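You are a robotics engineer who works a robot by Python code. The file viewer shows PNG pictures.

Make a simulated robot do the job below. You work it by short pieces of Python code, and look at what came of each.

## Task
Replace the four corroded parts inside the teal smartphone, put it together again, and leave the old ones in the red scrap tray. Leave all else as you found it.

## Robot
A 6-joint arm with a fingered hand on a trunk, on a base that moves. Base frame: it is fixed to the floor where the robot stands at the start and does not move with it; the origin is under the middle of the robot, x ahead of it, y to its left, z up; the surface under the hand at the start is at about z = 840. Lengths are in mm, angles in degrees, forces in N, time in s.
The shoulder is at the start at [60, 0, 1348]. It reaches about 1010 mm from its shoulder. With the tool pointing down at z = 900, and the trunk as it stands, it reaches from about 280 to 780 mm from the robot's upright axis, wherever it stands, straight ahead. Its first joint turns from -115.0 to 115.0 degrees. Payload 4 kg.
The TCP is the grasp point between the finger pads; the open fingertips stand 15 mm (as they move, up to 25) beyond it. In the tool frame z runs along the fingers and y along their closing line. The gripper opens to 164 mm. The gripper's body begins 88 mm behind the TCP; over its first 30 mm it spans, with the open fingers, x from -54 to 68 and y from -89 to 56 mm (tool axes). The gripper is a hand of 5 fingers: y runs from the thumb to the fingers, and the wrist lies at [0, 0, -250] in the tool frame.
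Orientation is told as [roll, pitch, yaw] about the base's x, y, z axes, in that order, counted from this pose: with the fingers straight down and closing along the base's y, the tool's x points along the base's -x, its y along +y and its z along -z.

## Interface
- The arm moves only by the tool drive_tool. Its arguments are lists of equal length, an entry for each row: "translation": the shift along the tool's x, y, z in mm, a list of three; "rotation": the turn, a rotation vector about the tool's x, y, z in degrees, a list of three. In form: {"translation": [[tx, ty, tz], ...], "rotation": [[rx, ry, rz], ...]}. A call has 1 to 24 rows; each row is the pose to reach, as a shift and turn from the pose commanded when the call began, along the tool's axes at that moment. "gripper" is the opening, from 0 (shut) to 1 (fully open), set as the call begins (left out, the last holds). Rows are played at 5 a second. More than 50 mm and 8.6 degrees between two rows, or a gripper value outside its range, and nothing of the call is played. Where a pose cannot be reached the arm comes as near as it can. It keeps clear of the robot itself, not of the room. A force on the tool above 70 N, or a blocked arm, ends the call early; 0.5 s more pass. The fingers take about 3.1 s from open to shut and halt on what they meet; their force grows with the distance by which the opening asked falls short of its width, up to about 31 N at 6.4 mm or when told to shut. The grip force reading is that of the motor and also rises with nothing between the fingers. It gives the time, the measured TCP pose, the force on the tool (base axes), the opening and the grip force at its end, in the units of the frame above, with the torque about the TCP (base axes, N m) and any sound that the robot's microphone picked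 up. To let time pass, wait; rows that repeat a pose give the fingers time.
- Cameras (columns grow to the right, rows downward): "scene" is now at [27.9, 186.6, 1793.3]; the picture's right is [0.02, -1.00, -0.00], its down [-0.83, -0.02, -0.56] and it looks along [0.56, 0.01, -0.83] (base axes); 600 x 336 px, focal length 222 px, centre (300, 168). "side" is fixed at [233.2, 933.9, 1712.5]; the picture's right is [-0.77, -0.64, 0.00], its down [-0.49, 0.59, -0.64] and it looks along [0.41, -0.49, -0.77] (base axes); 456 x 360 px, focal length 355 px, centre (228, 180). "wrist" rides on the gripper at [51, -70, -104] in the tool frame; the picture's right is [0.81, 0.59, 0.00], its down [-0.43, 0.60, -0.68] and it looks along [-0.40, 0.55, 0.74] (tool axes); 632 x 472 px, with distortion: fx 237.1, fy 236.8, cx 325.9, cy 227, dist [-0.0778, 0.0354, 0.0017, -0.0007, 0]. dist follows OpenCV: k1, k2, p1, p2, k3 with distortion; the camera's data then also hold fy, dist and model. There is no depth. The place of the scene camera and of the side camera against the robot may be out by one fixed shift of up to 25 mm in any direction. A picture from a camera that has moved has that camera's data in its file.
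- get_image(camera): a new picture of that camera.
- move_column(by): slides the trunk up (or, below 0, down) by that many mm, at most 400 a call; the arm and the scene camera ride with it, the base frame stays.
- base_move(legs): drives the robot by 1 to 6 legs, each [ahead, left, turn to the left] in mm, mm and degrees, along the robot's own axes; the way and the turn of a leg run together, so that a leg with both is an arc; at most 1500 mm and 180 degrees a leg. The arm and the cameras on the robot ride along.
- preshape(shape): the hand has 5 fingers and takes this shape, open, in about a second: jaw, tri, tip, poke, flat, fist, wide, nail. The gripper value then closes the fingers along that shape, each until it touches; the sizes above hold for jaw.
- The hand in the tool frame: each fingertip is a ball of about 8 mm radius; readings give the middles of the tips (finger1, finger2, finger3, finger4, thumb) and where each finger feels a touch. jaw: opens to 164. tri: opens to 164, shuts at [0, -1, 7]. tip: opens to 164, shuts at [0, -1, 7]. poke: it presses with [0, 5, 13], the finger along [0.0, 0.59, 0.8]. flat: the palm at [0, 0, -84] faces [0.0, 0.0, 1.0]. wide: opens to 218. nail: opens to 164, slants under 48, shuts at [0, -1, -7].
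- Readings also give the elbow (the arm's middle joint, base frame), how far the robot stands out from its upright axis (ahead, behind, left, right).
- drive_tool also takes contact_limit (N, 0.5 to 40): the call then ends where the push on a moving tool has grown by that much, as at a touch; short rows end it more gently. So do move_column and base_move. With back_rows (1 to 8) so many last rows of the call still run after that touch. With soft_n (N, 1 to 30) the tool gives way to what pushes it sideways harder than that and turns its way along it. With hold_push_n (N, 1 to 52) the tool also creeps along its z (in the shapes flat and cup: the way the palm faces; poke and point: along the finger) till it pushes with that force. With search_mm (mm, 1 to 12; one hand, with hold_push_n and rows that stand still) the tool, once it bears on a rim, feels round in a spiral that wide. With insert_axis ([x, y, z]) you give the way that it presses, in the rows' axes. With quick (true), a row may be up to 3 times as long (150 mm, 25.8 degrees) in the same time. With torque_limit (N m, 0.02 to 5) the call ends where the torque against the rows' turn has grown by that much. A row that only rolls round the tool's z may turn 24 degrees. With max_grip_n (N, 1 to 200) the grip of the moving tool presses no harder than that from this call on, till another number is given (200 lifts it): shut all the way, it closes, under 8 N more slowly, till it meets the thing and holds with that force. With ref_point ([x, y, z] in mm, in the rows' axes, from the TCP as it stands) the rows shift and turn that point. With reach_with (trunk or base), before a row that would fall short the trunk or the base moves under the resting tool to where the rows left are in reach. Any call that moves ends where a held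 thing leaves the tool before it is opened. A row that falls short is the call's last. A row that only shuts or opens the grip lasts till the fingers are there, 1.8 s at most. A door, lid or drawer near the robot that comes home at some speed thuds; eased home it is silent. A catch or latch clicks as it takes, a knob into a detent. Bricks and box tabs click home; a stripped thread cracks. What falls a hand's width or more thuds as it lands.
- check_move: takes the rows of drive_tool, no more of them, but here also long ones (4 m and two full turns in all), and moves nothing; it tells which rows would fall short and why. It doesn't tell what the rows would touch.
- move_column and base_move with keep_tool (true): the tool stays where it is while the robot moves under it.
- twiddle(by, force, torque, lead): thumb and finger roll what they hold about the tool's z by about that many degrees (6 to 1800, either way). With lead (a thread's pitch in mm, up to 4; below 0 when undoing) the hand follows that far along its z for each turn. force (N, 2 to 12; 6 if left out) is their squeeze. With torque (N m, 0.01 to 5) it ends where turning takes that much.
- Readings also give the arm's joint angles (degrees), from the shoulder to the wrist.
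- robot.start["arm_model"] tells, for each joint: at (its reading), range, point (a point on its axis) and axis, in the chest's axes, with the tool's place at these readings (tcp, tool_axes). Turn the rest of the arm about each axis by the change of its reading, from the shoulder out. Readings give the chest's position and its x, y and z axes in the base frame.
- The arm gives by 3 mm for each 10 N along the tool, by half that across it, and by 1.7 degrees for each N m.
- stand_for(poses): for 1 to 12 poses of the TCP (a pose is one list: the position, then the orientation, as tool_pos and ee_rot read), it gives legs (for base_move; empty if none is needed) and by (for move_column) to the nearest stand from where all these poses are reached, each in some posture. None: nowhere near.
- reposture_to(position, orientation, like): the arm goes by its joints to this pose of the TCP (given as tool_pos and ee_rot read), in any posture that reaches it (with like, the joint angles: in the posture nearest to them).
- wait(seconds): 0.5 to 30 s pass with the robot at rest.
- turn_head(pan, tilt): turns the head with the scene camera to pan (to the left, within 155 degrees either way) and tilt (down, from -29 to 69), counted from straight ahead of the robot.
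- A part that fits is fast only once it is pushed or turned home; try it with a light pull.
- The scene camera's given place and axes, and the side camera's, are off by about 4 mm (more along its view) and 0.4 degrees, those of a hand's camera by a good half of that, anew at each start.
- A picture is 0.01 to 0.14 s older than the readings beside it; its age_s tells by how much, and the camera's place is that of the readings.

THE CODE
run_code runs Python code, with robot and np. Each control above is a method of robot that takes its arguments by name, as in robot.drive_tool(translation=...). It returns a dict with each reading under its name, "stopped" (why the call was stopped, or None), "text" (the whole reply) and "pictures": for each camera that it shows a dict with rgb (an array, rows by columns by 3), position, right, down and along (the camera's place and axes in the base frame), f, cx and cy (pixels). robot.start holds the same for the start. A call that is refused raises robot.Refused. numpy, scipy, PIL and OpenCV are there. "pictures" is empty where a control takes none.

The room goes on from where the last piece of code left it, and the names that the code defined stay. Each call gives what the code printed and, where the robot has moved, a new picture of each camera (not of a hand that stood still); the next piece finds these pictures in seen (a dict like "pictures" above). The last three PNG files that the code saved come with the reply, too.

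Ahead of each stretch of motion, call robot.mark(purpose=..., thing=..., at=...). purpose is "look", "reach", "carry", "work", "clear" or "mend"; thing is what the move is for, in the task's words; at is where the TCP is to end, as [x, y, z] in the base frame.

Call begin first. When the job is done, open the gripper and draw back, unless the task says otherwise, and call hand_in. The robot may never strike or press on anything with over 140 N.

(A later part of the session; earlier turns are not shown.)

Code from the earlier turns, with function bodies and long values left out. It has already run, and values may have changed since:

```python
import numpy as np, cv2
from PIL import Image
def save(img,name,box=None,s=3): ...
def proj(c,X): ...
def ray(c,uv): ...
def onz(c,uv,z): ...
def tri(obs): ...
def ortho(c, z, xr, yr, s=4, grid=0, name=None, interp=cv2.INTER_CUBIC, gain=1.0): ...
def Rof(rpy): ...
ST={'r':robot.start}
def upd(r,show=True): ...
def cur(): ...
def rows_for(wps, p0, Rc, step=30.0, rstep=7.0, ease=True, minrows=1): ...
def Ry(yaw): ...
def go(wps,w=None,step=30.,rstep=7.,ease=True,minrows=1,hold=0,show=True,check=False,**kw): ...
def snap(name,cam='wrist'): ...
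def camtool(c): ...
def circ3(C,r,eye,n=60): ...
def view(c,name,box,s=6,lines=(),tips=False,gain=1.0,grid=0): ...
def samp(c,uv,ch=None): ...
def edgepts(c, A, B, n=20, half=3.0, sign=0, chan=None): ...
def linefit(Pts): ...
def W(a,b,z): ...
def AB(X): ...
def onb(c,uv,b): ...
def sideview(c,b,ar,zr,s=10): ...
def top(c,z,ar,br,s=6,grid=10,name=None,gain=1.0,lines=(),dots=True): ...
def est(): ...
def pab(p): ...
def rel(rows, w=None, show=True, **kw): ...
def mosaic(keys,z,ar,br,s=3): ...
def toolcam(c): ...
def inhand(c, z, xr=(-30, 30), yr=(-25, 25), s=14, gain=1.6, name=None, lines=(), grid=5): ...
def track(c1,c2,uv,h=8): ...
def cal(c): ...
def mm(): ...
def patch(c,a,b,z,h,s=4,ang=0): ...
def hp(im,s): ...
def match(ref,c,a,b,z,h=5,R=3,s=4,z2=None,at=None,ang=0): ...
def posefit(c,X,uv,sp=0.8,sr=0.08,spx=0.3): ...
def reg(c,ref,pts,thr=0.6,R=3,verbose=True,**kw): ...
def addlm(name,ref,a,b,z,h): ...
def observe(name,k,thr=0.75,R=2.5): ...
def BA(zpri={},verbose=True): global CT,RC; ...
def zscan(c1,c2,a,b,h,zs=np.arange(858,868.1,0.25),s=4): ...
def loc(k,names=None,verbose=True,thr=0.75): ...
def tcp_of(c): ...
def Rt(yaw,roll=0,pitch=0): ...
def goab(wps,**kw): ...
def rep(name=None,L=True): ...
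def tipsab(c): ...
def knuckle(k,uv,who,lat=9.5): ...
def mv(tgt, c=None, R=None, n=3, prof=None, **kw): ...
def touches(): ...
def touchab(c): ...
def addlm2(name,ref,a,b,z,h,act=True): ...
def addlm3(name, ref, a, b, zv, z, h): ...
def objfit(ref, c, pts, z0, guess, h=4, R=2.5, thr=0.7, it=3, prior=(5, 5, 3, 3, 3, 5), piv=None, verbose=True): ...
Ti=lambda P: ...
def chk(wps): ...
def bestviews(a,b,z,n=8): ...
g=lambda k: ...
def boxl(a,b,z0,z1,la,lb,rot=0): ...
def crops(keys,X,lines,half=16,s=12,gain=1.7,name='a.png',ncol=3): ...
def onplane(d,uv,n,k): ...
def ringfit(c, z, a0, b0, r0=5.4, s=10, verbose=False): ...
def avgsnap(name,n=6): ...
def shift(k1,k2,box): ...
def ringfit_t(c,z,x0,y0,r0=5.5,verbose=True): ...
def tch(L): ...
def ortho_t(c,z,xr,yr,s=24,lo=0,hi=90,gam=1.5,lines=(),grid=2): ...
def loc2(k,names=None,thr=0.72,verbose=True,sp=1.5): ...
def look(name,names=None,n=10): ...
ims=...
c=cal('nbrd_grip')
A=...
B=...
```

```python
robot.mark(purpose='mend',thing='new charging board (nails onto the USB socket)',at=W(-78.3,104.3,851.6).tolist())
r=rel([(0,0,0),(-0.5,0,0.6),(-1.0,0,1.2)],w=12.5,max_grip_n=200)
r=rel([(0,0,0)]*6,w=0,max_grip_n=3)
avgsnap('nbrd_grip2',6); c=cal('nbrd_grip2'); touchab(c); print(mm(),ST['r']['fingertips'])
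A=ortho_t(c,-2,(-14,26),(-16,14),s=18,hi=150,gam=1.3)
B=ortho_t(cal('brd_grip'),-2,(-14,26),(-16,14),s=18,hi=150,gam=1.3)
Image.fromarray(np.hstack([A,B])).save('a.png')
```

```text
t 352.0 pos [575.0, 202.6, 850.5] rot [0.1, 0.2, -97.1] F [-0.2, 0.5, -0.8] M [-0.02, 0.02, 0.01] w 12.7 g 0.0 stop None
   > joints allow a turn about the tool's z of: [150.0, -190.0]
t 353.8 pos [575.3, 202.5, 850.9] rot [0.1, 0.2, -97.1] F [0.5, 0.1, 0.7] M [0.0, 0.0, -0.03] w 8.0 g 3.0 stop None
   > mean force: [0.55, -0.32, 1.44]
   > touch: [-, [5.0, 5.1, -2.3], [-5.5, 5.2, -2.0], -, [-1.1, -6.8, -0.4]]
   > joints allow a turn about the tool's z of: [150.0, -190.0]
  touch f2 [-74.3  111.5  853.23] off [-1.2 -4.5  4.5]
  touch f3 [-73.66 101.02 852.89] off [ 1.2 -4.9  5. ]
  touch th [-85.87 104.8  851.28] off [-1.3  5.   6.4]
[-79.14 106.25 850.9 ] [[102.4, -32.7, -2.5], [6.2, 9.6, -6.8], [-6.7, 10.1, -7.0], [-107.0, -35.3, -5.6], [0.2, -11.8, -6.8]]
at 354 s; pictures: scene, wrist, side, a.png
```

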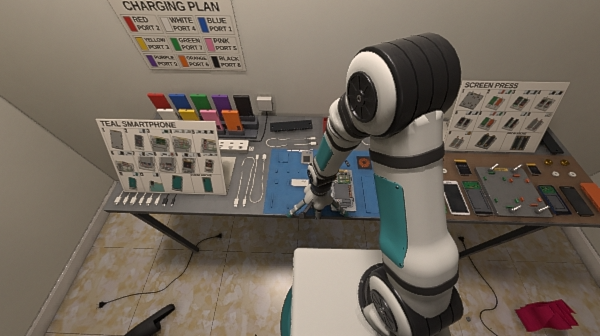

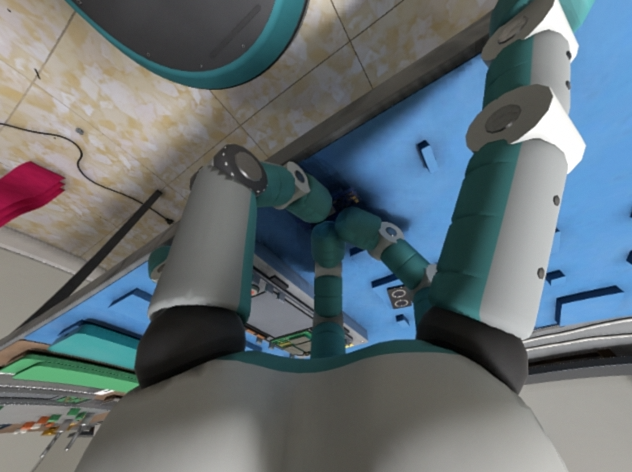

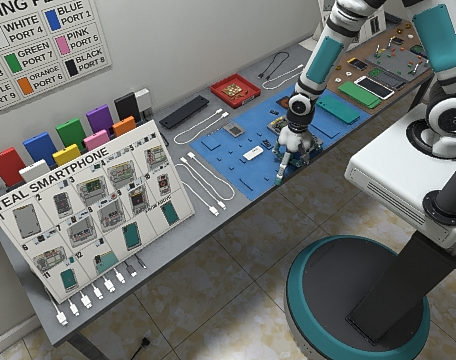

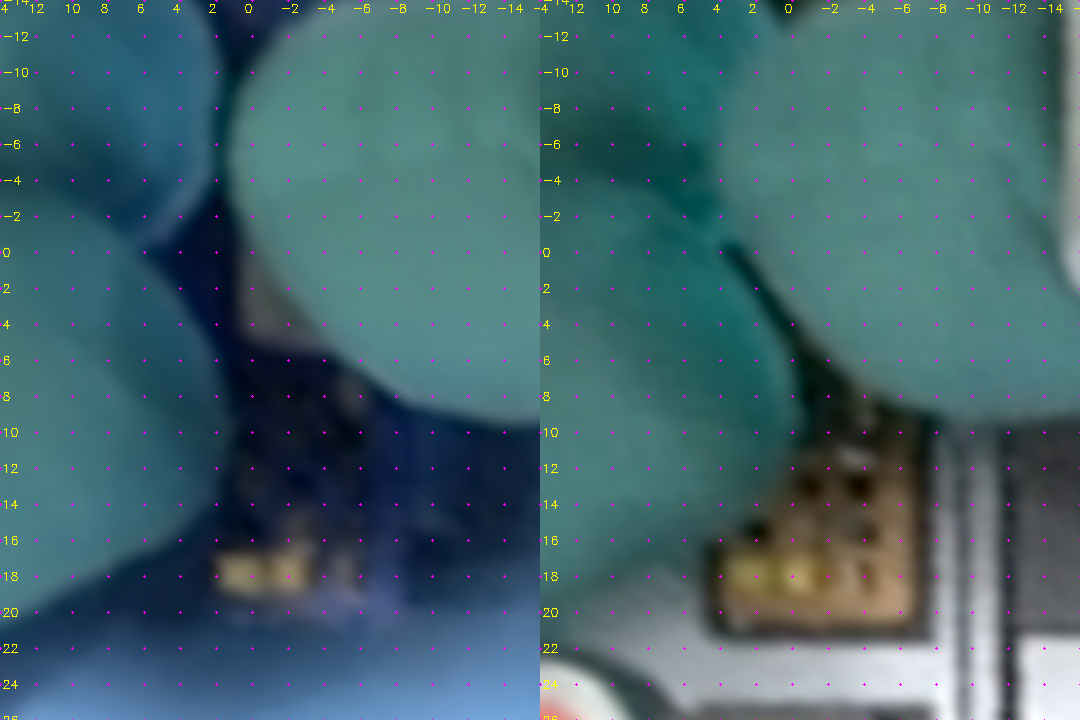

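```python
robot.mark(purpose='carry',thing='new charging board',at=W(-65.5,-6.8,859).tolist())
r=rel([(0,0,1.5),(0,0,4),(0,0,6.5),(0,0,6.5)],max_grip_n=2.5); print(ST['r']['fingertips'])
avgsnap('nbrd_l1',6)
r=upd(robot.wait(seconds=1.0)); avgsnap('nbrd_l2',6)
print(shift('nbrd_l1','nbrd_l2',(342,190,358,205)))
ims=[ortho_t(cal(k),0.5,(-14,26),(-14,10),s=18,hi=120,gam=1.4) for k in ['nbrd_grip2','nbrd_l1','nbrd_l2']]
Image.fromarray(np.hstack(ims)).save('a.png')
```

```text
t 355.1 pos [576.1, 202.5, 858.0] rot [0.1, 0.2, -97.1] F [-0.6, 1.0, 0.4] M [0.01, -0.01, -0.01] w 7.6 g 2.7 stop None
   > touch: [-, [5.5, 5.2, -3.5], -, -, [0.1, -6.8, 0.3]]
   > joints allow a turn about the tool's z of: [150.0, -190.0]
[[103.1, -32.9, -2.2], [6.2, 9.6, -6.8], [-6.7, 10.1, -7.0], [-105.8, -34.0, -4.8], [0.2, -11.8, -6.8]]
t 356.1 pos [576.2, 202.5, 858.0] rot [0.1, 0.2, -97.1] F [-0.5, 0.6, 0.2] M [0.0, -0.02, 0.01] w 7.6 g 2.1 stop None
   > mean force: [-0.03, 0.18, 0.09]
   > touch: [-, [4.5, 5.1, -2.8], -, -, [-0.3, -7.4, -0.5]]
(array([ 0.02, -0.02,  1.  ,  0.09]), np.float64(1.38))
at 356 s; pictures: scene, wrist, side, a.png
```

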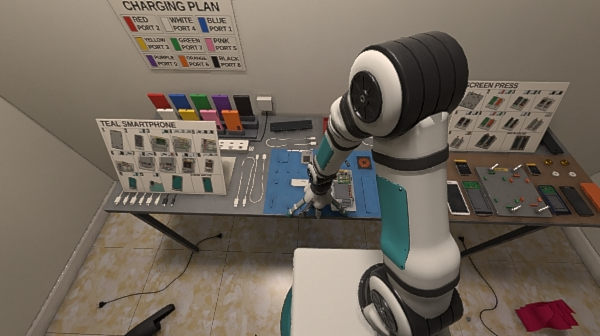

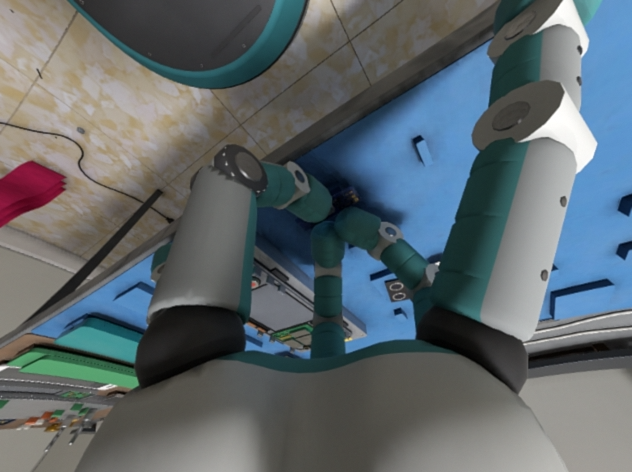

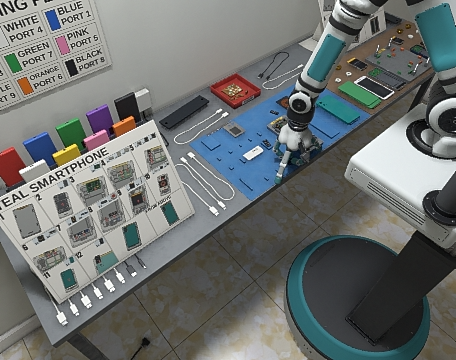

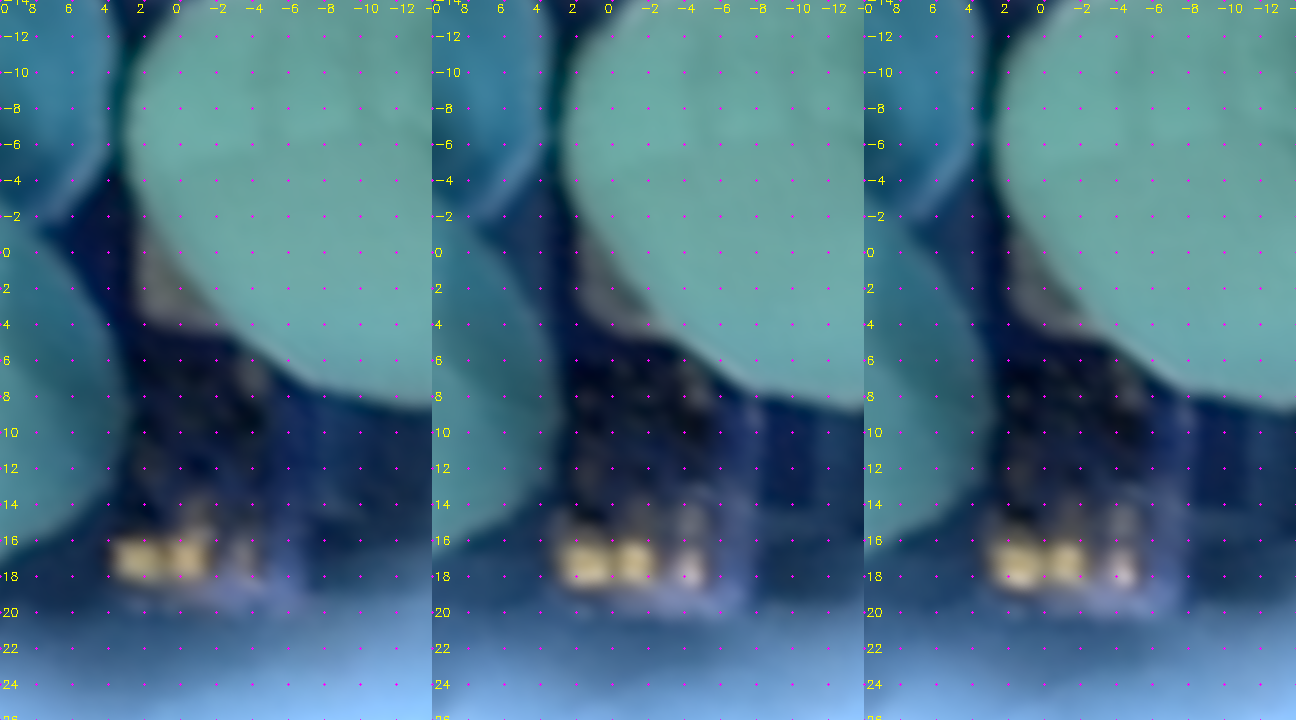

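```python
r=goab([(-78,100,868,-87.3),(-70,40,871,-89),(-65.8,-3,870,-90),(-65.6,-7,865,-90)],step=18,rstep=8,hold=1)
c=look('nbrd_over',n=12); touchab(c)
A=top(c,858,(-85,-45),(-35,30),s=16,gain=1.4,grid=5)
B=top(g('brd_above'),858,(-85,-45),(-35,30),s=16,gain=1.4,grid=5)
Image.fromarray(np.vstack([A,B])).save('a.png')
ims=[ortho_t(cal(k),0.5,(-14,26),(-14,10),s=18,hi=h,gam=1.4) for k,h in [('nbrd_l2',120),('nbrd_over',120)]]
Image.fromarray(np.hstack(ims)).save('b.png')
```

```text
t 358.2 pos [567.9, 88.8, 864.3] rot [-0.2, -0.3, -99.9] F [0.1, 0.9, 0.4] M [-0.02, 0.02, 0.01] w 7.6 g 2.4 stop None
   > touch: [-, [5.2, 4.6, -3.5], [-5.3, 6.4, -2.8], -, [-0.5, -7.0, 0.6]]
   > joints allow a turn about the tool's z of: [160.0, -180.0]
loc nbrd_over 8 tcp [-65.07  -6.84 864.79] [ -0.21  -0.3  -89.85] read [-66.58  -7.   864.3 ] res {'coin2': 0.2, 'frNL': 0.1, 'jack': 0.2, 'jigNL2': 0.2, 'o_sh': 0.1, 'pkNL': 0.4, 'stopLb': 0.2, 'stopNL': 0.3}
  touch f2 [-60.47  -1.61 868.25] off [-1.  -5.   3.3]
  touch f3 [-58.64 -12.11 867.6 ] off [ 1.4 -3.7  4.2]
  touch th [-72.07  -7.36 864.22] off [-0.7  4.8  7.4]
at 358 s; pictures: scene, wrist, side, a.png, b.png
```

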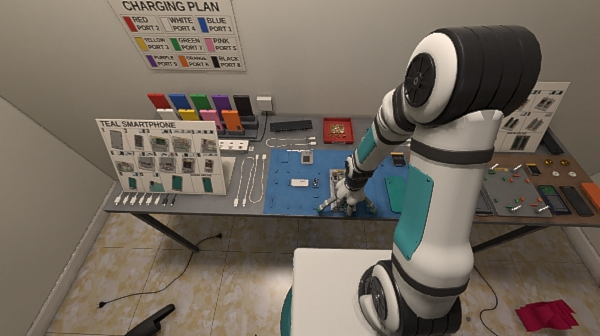

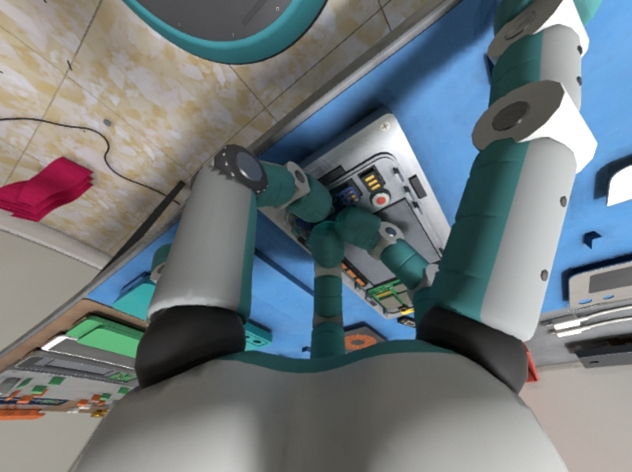

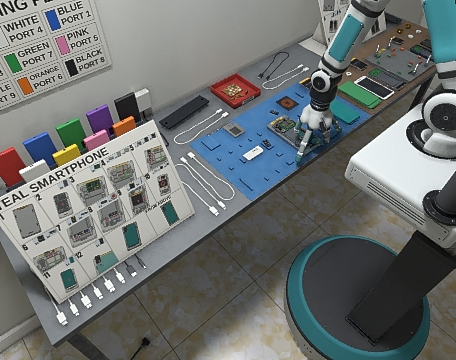

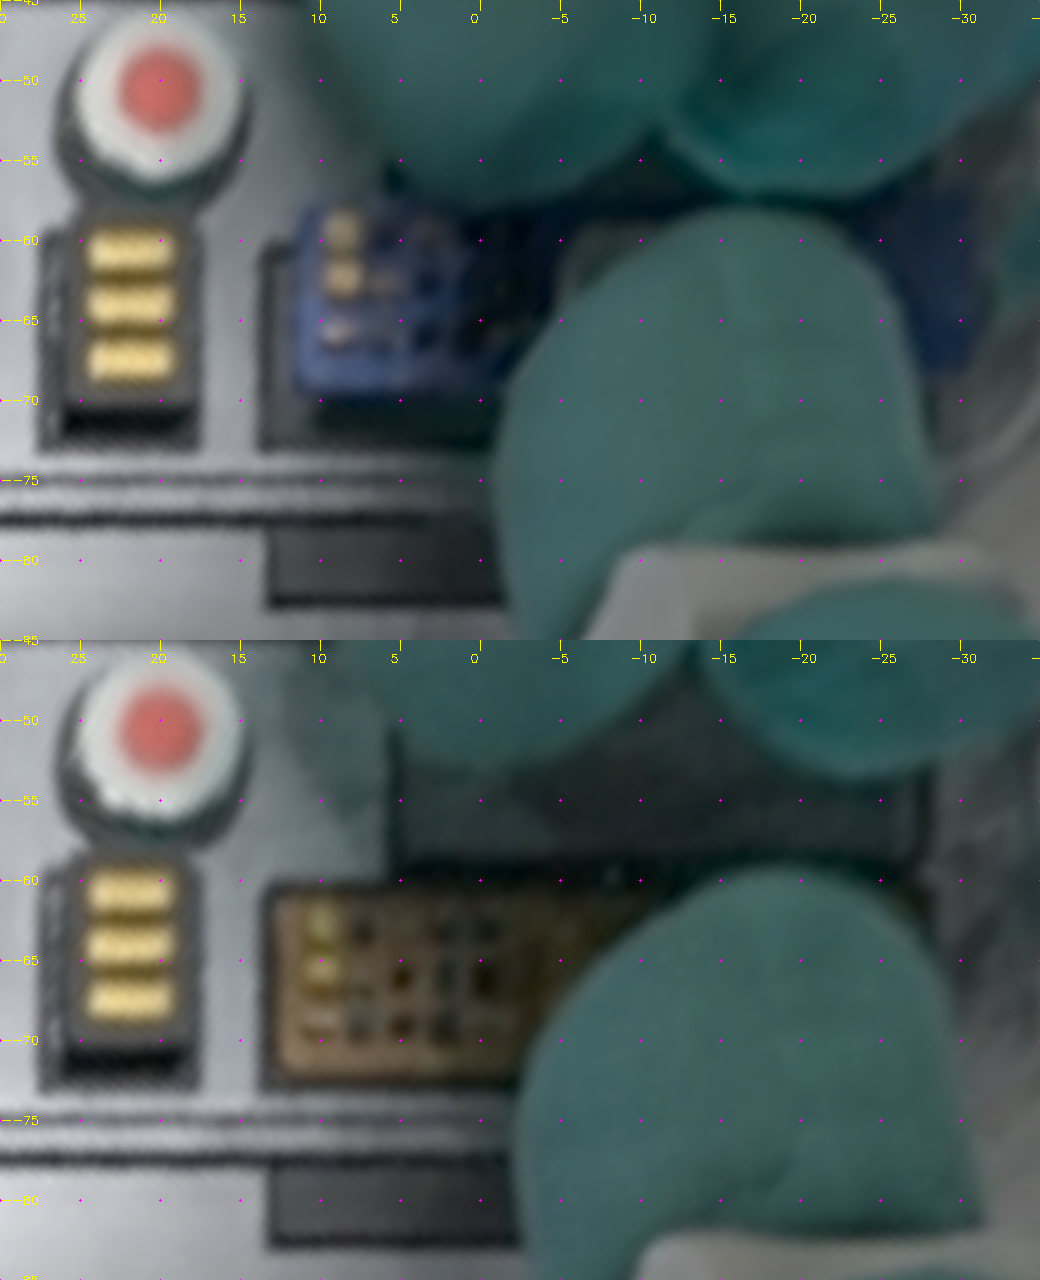

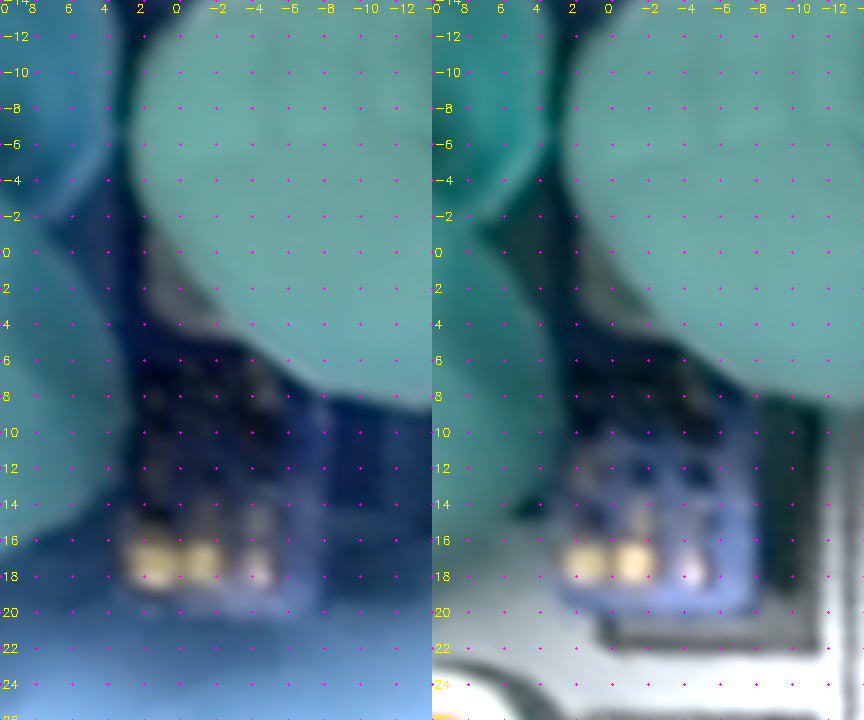

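```python
r=rel([(-0.4,0,-1.2),(-0.55,0.05,-2.4),(-0.55,0.05,-2.4),(-0.55,0.05,-2.4)])
c=look('nbrd_low',n=10); touchab(c)
A=top(c,858,(-82,-50),(-35,30),s=16,gain=1.4,grid=5)
B=top(g('brd_above'),858,(-82,-50),(-35,30),s=16,gain=1.4,grid=5)
Image.fromarray(np.vstack([A,B])).save('a.png'); print(shift('nbrd_over','nbrd_low',(343,191,355,202)))
```

```text
t 359.0 pos [568.5, 88.2, 862.6] rot [-0.2, -0.5, -99.9] F [-0.6, -0.9, 0.5] M [0.0, 0.0, -0.02] w 7.6 g 3.0 stop None
   > mean force: [0.07, -0.07, 0.06]
   > touch: [-, [5.3, 4.8, -2.8], [-5.4, 6.0, -2.9], -, [0.4, -6.6, 0.1]]
   > joints allow a turn about the tool's z of: [160.0, -180.0]
loc nbrd_low 9 tcp [-65.25  -6.98 862.46] [ -0.2   -0.5  -89.86] read [-65.89  -7.48 862.6 ] res {'coin2': 0.2, 'frNL': 0.1, 'jack': 0.4, 'jigNL2': 0.3, 'o_sh': 0.1, 'pkNL': 0.3, 'scrNL2': 0.5, 'stopLb': 0.2, 'stopNL': 0.2}
  touch f2 [-60.46  -1.65 865.19] off [-0.9 -4.8  4. ]
  touch f3 [-59.23 -12.34 865.38] off [ 1.3 -4.1  4.1]
  touch th [-71.85  -6.6  862.38] off [0.2 5.2 6.9]
(array([ 0.04, -0.02,  1.02,  2.05]), np.float64(2.19))
at 359 s; pictures: scene, wrist, side, a.png
```

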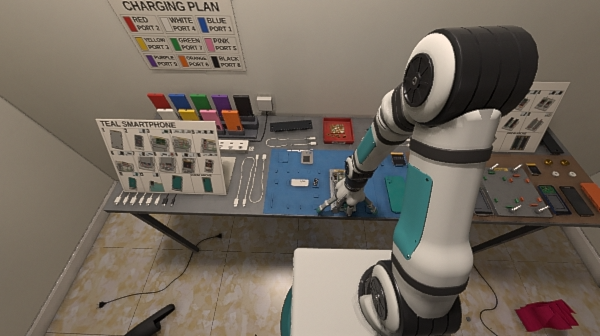

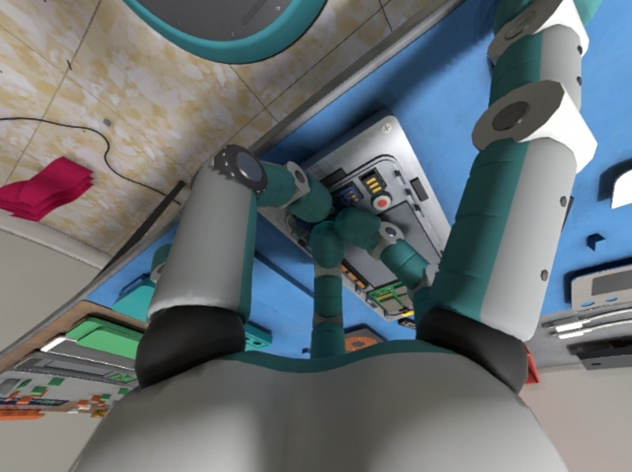

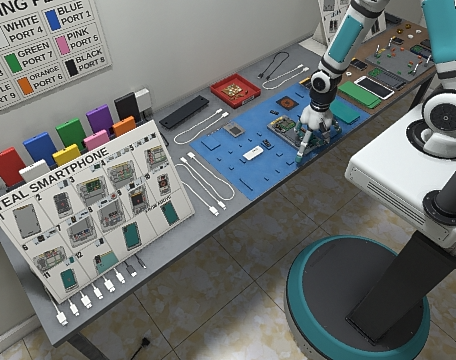

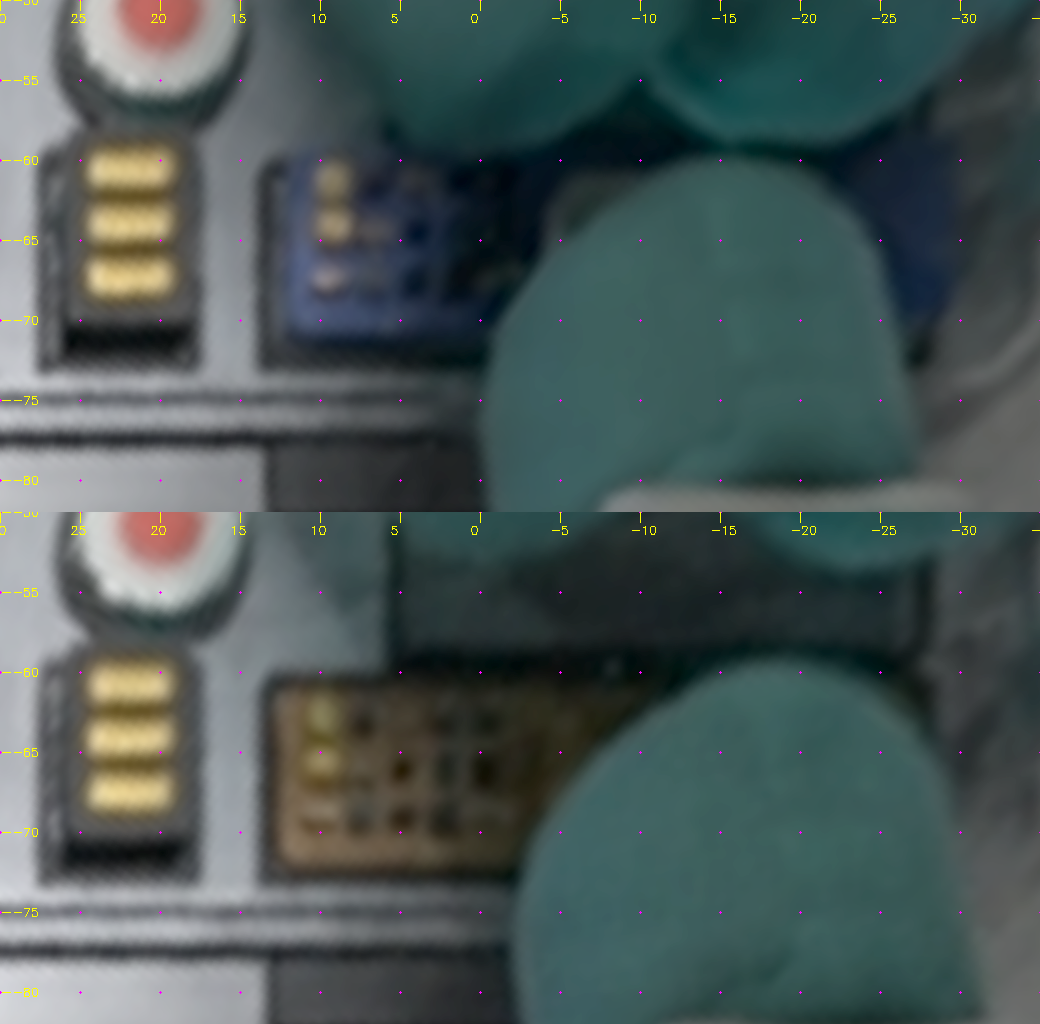

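```python
robot.mark(purpose='work',thing='new charging board (press home)',at=W(-65.6,-6.8,859.3).tolist())
r=rel([(-0.35,0.15,-0.8),(-0.45,0.2,-1.8),(-0.45,0.2,-2.8),(-0.45,0.2,-3.2),(-0.45,0.2,-3.2),(-0.45,0.2,-3.2)])
c=look('nbrd_in',n=6); touchab(c)
A=top(c,858,(-82,-50),(-35,30),s=16,gain=1.4,grid=5)
B=top(g('brd_above'),858,(-82,-50),(-35,30),s=16,gain=1.4,grid=5)
Image.fromarray(np.vstack([A,B])).save('a.png')
```

```text
t 360.3 pos [566.8, 89.4, 861.6] rot [-0.2, -0.5, -99.9] F [1.4, 0.7, 0.4] M [0.03, 0.02, -0.01] w 7.6 g 2.8 stop None
   > mean force: [0.69, 0.46, 0.44]
   > touch: [-, [5.2, 5.1, -1.8], [-5.2, 4.8, -1.9], -, [-0.9, -7.1, 0.3]]
   > joints allow a turn about the tool's z of: [170.0, -180.0]
loc nbrd_in 9 tcp [-65.86  -8.21 860.71] [ -0.21  -0.5  -89.86] read [-67.77  -6.6  861.6 ] res {'coin2': 0.2, 'frNL': 0.2, 'jack': 0.4, 'jigNL2': 0.4, 'o_sh': 0.1, 'pkNL': 0.4, 'scrNL2': 0.4, 'stopLb': 0.2, 'stopNL': 0.2}
  touch f2 [-60.77  -2.98 862.45] off [-1.  -4.5  5. ]
  touch f3 [-61.04 -13.38 862.64] off [ 1.5 -5.3  5.1]
  touch th [-72.96  -9.13 860.45] off [-1.1  4.7  7.1]
at 360 s; pictures: scene, wrist, side, a.png
```

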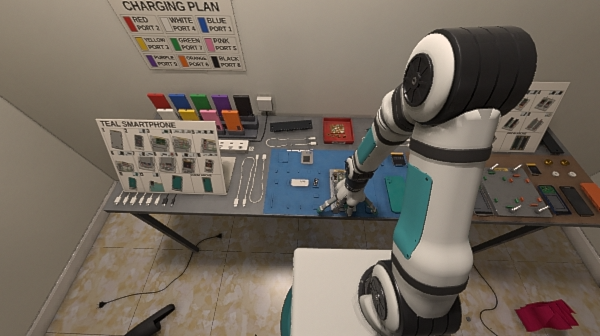

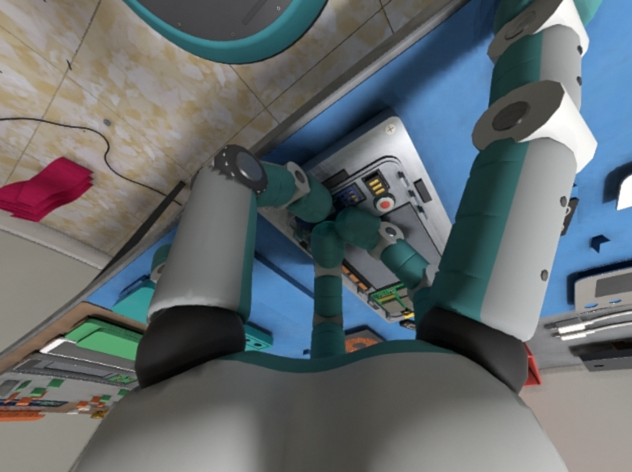

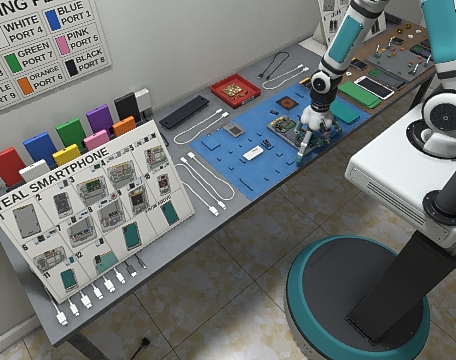

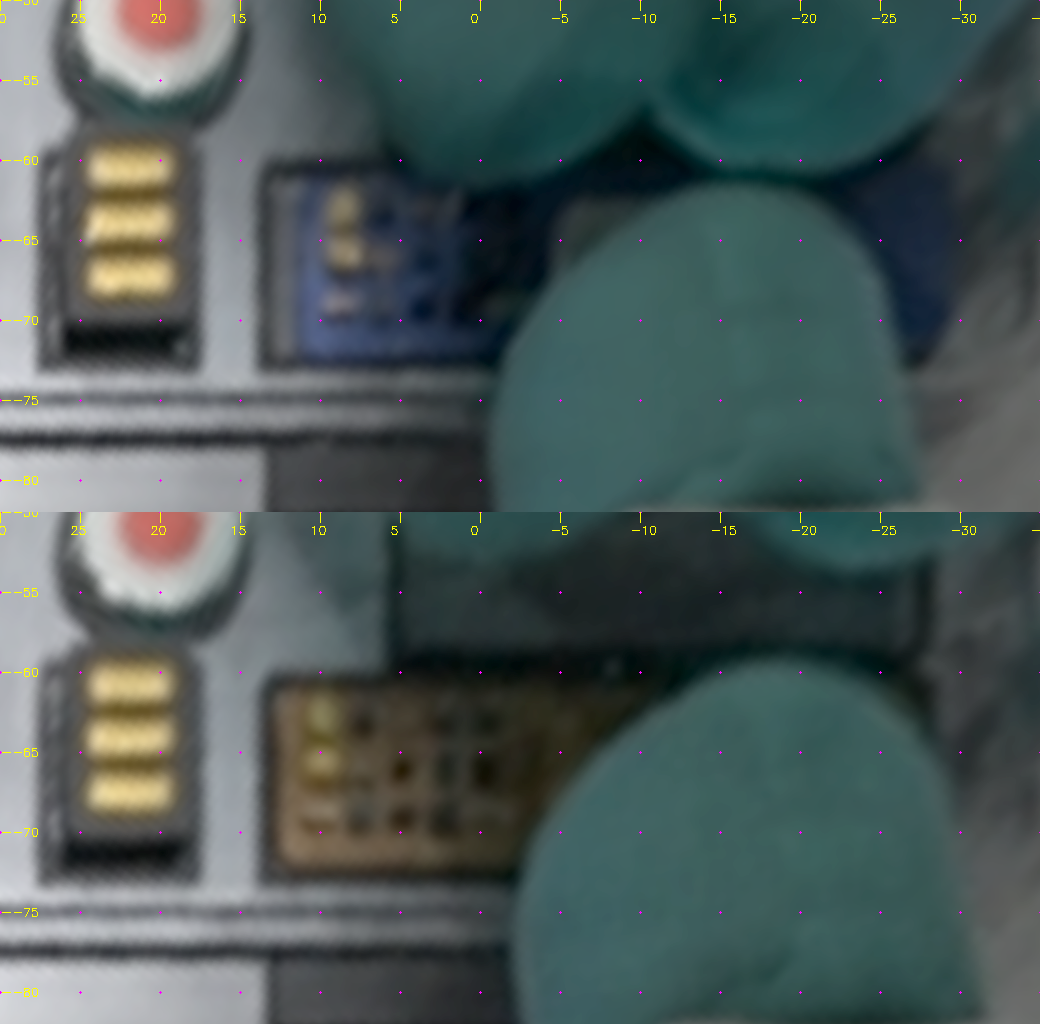

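```python
r=rel([(0.05,0.7,0),(0.1,1.4,0),(0.1,1.6,-0.3),(0.1,1.6,-0.8),(0.1,1.6,-0.8),(0.1,1.6,-0.8)])
c=look('nbrd_in2',n=6); touchab(c)
A=top(c,858,(-82,-50),(-35,30),s=16,gain=1.4,grid=5)
B=top(g('brd_above'),858,(-82,-50),(-35,30),s=16,gain=1.4,grid=5)
Image.fromarray(np.vstack([A,B])).save('a.png')
```

```text
t 361.6 pos [567.8, 89.1, 859.3] rot [-0.1, -0.5, -99.9] F [3.5, -2.7, -0.1] M [-0.02, -0.02, -0.01] w 7.5 g 2.6 stop None
   > mean force: [2.67, -2.17, 0.76]
   > touch: [-, [5.5, 4.5, -1.8], [-5.5, 5.2, -2.4], -, [-2.2, -5.9, -1.2]]
   > joints allow a turn about the tool's z of: [160.0, -180.0]
   > heard: snap
loc nbrd_in2 9 tcp [-65.54  -6.38 859.39] [ -0.11  -0.5  -89.86] read [-66.73  -6.72 859.3 ] res {'coin2': 0.2, 'frNL': 0.1, 'jack': 0.4, 'jigNL2': 0.3, 'o_sh': 0.1, 'pkNL': 0.3, 'scrNL2': 0.5, 'stopLb': 0.3, 'stopNL': 0.2}
  touch f2 [-61.05  -0.86 861.14] off [-0.3 -5.4  5. ]
  touch f3 [-60.32 -11.85 861.83] off [ 1.9 -4.8  4.4]
  touch th [-71.43  -8.59 860.62] off [-2.4  5.9  5.6]
at 362 s; pictures: scene, wrist, side, a.png
```

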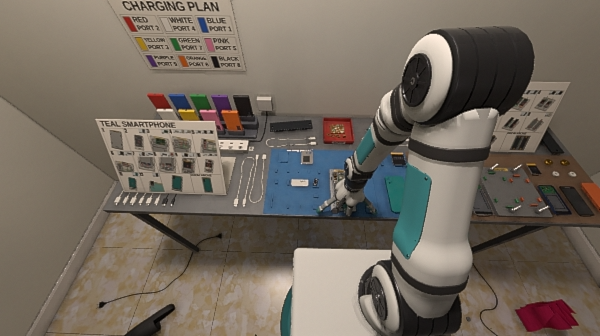

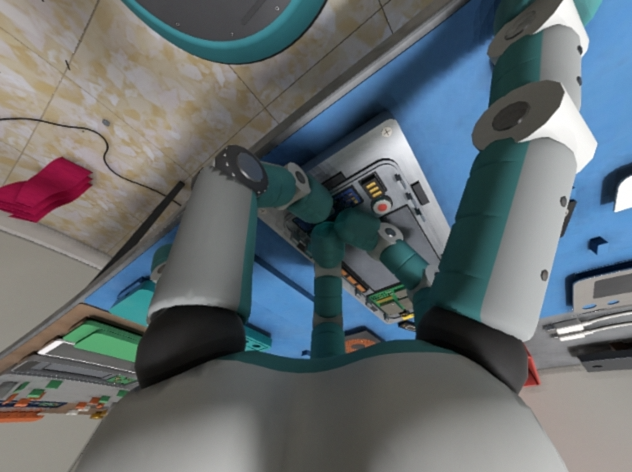

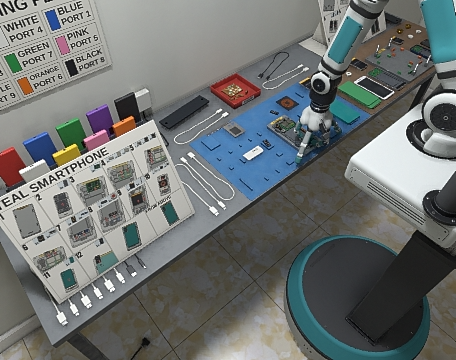

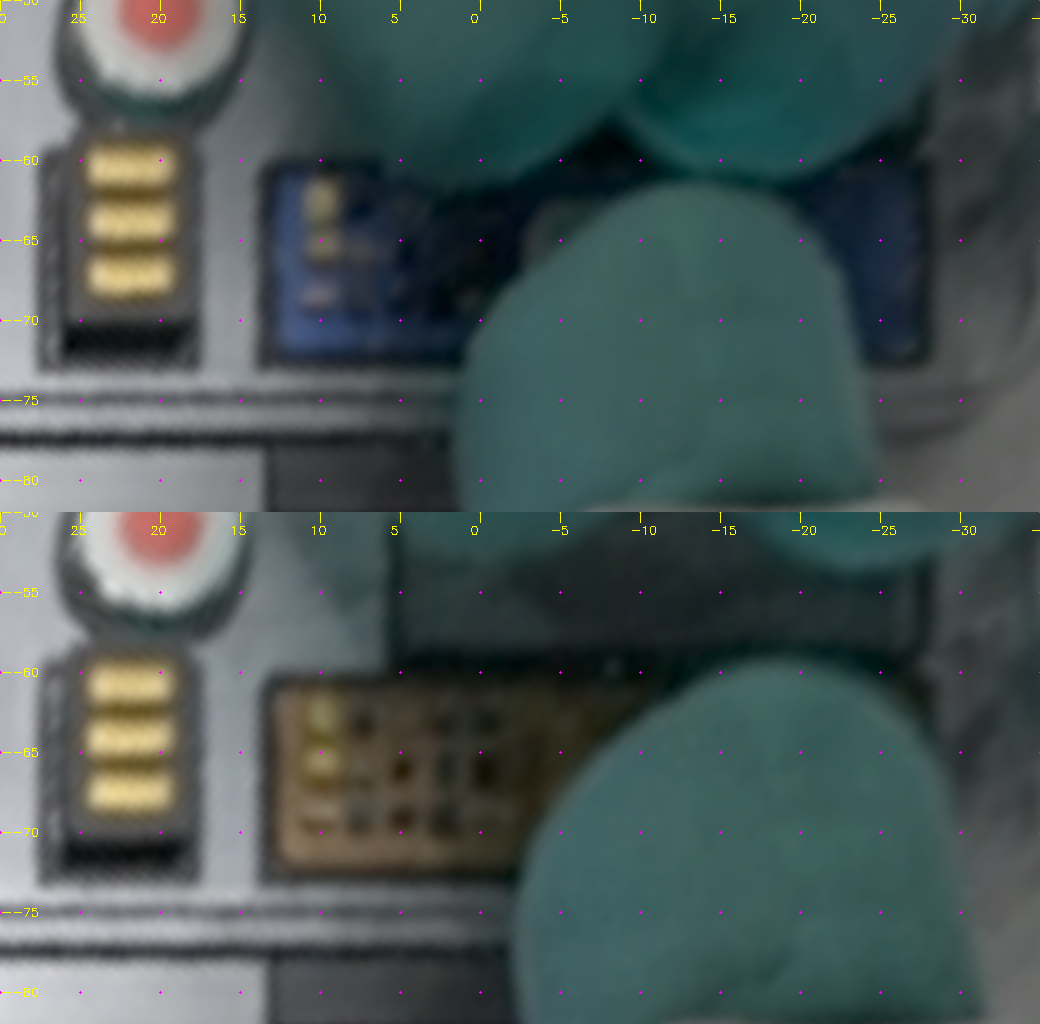

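```python
robot.mark(purpose='work',thing='new charging board (light pull check)',at=W(-65.6,-6.8,862).tolist())
r=rel([(0.2,-0.2,1.2),(0.2,-0.3,2.4),(0.2,-0.3,2.4),(0.2,-0.3,2.4)])
c=look('nbrd_pull',n=2); touchab(c)
A=top(c,858,(-82,-50),(-35,30),s=16,gain=1.4,grid=5)
Image.fromarray(A).save('a.png')
for x in bestviews(133.8,-34.3,846.7,10): print(x)
```

```text
t 362.9 pos [567.0, 90.3, 862.7] rot [-0.1, -0.5, -99.9] F [1.6, 0.1, 1.7] M [0.02, -0.04, -0.03] w 0.0 g 2.6 stop stopped in row 4: the held thing left the tool; the commanded pose is now the measured one
   > mean force: [-0.05, -0.18, -0.43]
   > joints allow a turn about the tool's z of: [160.0, -180.0]
   > stopped in row 4: the held thing left the tool; the commanded pose is now the measured one
loc nbrd_pull 8 tcp [-66.62  -6.57 862.34] [ -0.1   -0.5  -89.85] read [-67.73  -5.68 862.7 ] res {'coin2': 0.2, 'frNL': 0.2, 'jack': 0.3, 'jigNL2': 0.3, 'pkNL': 0.4, 'scrNL2': 0.4, 'stopLb': 0.2, 'stopNL': 0.3}
(np.float64(137.0), 'coil_onpad', [439.0, 111.0])
(np.float64(141.0), 'coil_overpad', [436.0, 101.0])
(np.float64(142.0), 'fall5', [287.0, 189.0])
(np.float64(142.0), 'fall6', [288.0, 189.0])
(np.float64(152.0), 'fall4', [292.0, 174.0])
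(np.float64(155.0), 'fall3', [293.0, 175.0])
(np.float64(157.0), 'coil_parked', [424.0, 99.0])
(np.float64(164.0), 'fall2', [296.0, 163.0])
(np.float64(177.0), 'fall1', [303.0, 208.0])
(np.float64(178.0), 'bump_grip', [170.0, 190.0])
at 363 s; pictures: scene, wrist, side, a.png
```

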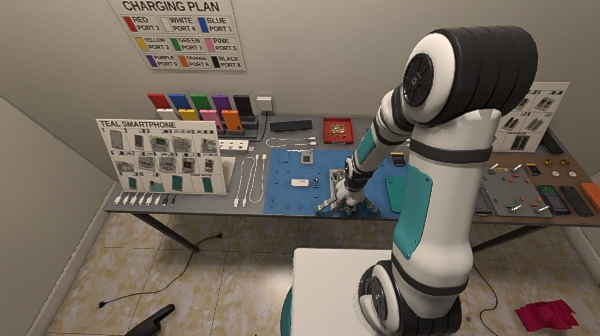

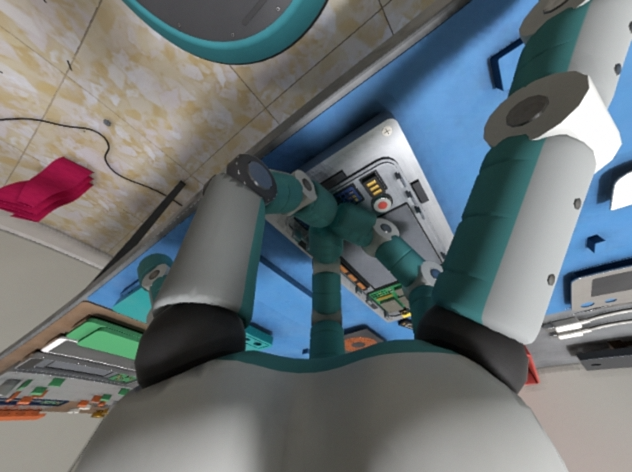

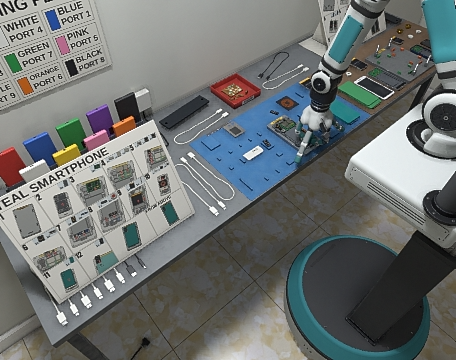

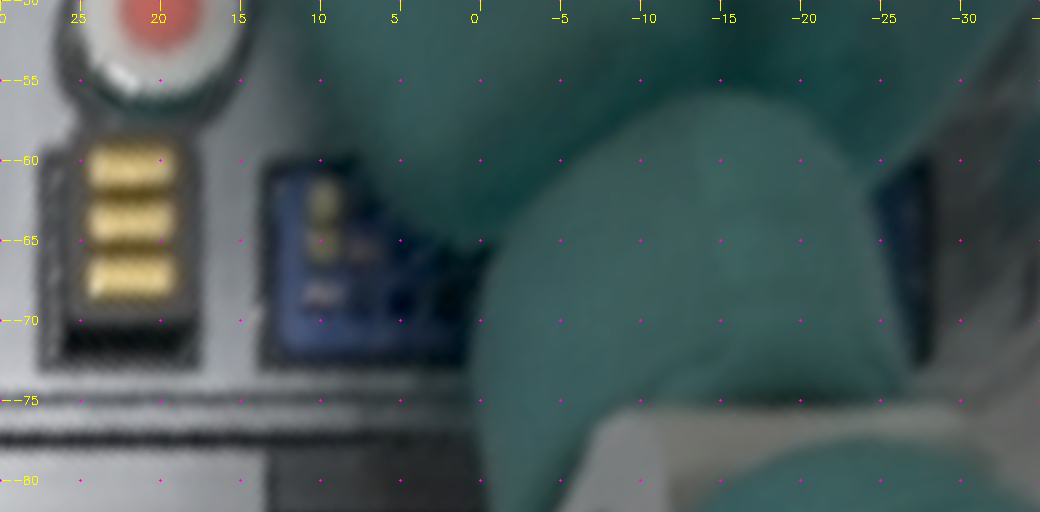

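```python
ims=[top(g(k),846.7,(110,158),(-58,-10),s=12,gain=1.6,grid=5) for k in ['coil_onpad','ncam_over']]
A=np.hstack(ims)
ims=[top(g(k),862.5,(-70,-40),(-35,13),s=12,gain=1.6,grid=5) for k in ['in2','spk_above']]
B=np.hstack(ims)
Image.fromarray(np.vstack([A,B])).save('a.png')
ims=[top(g(k),846.7,(110,158),(-58,-10),s=12,gain=1.6,grid=5) for k in ['in2','brd_left']]
Image.fromarray(np.hstack(ims)).save('b.png')
top(g('w2'),845,(60,260),(-180,90),s=4,gain=1.2,grid=20,name='c.png');
```

```text
at 363 s; pictures: a.png, b.png, c.png
```

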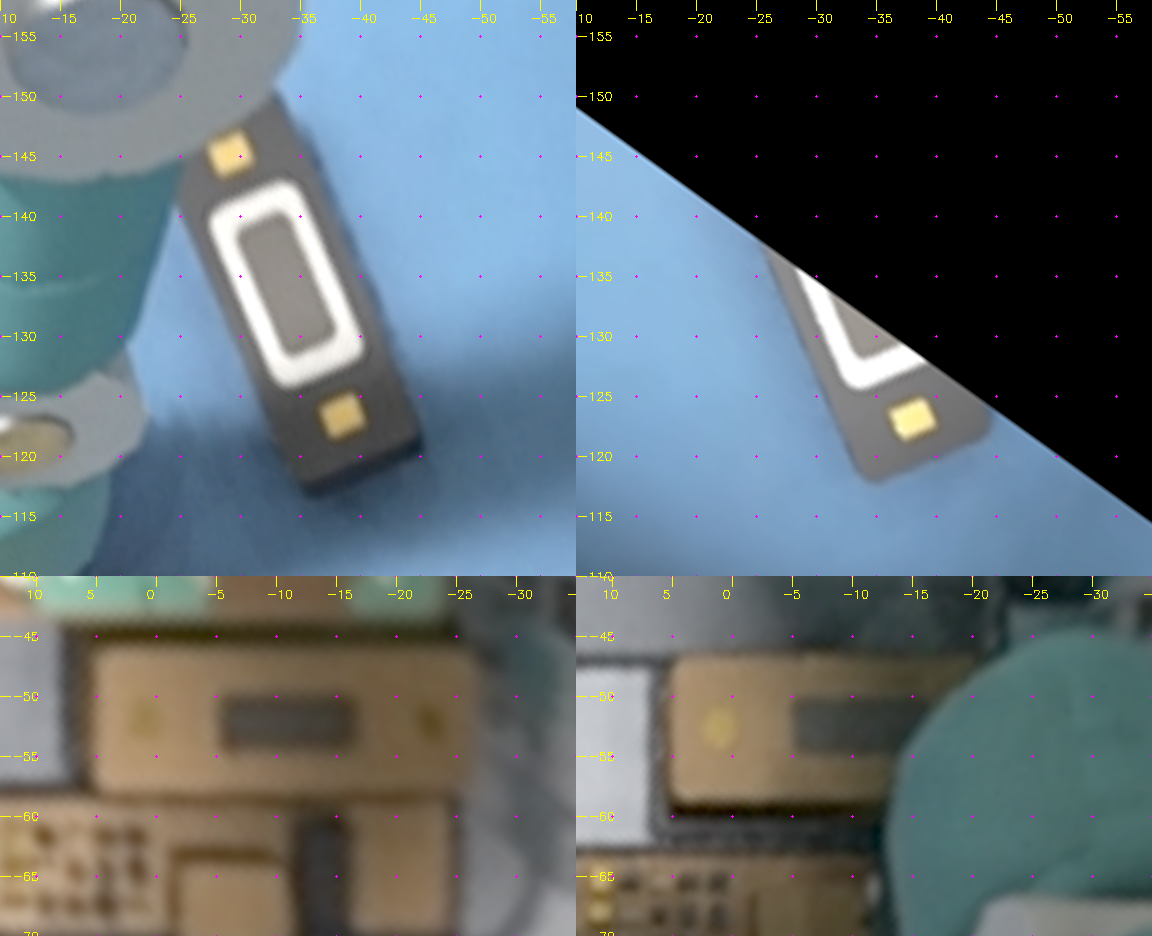

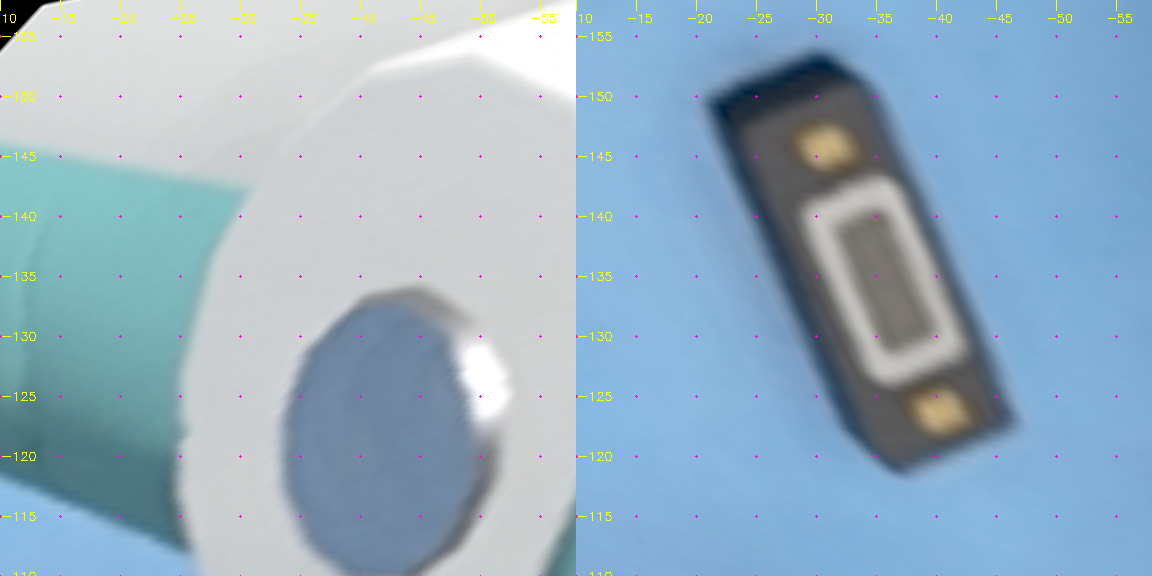

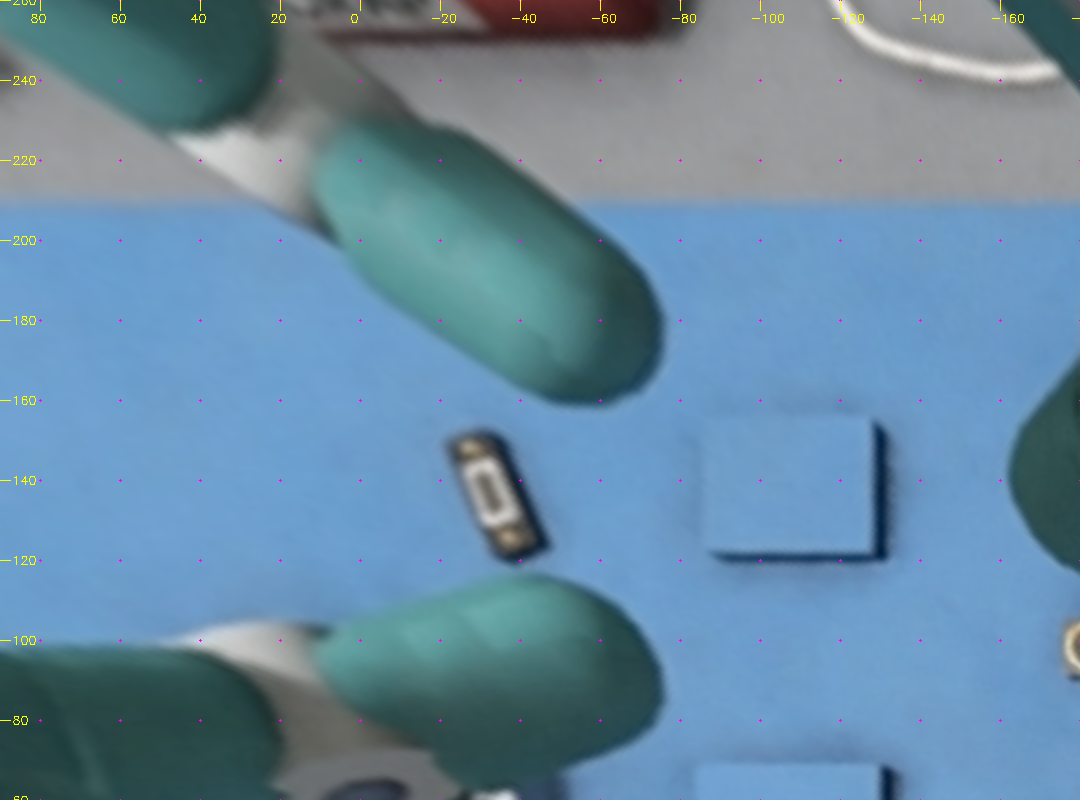

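```python
robot.mark(purpose='reach',thing='new loudspeaker',at=W(132.1,-37.1,844.7).tolist())
r=goab([(-62,-7,872,-91),(30,-20,880,-120),(124,-36,872,-148),(132.1,-37.1,860,-151)],w=19,max_grip_n=200,step=30,rstep=7,hold=1)
c=look('nspk_above',n=6); print(tipsab(c))
top(c,846.7,(105,165),(-65,-5),s=14,gain=1.6,grid=5,name='a.png')
ims=[top(c,862.6,(36,82),(5,45),s=16,gain=1.6,grid=5,lines=[[(56.8,18),(70.8,18),(70.8,32),(56.8,32),(56.8,18)]]),top(g('cam_overtray'),862.6,(36,82),(5,45),s=16,gain=1.6,grid=5)]
Image.fromarray(np.hstack(ims)).save('b.png'); ringfit(c,862.8,63.8,25,r0=5.5,verbose=True); ringfit(c,862.8,47.9,25,r0=4.0,verbose=True); print(pab(c['position']))
```

```text
t 365.9 pos [758.2, 23.2, 858.1] rot [0.0, 0.1, -161.3] F [0.2, -0.4, 0.0] M [0.01, -0.02, 0.01] w 18.8 g 0.1 stop None
   > joints allow a turn about the tool's z of: [110.0, -230.0]
loc nspk_above 5 tcp [130.93 -38.06 857.68] [   0.      0.09 -151.28] read [132.25 -38.38 858.1 ] res {'lab1': 0.0, 'labC': 0.2, 'o_sh': 0.5, 'scrFL': 0.7, 'spkN2': 0.1}
[[211.69  47.58 868.86]
 [146.26 -45.06 866.1 ]
 [128.48 -55.26 865.87]
 [ 15.69 -59.81 866.11]
 [122.9  -23.42 865.38]]
45 [64.3  24.83  5.49] 0.07
39 [48.78 25.03  3.92] 0.1
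[140.56  46.47 961.79]
at 366 s; pictures: scene, wrist, side, a.png, b.png
```

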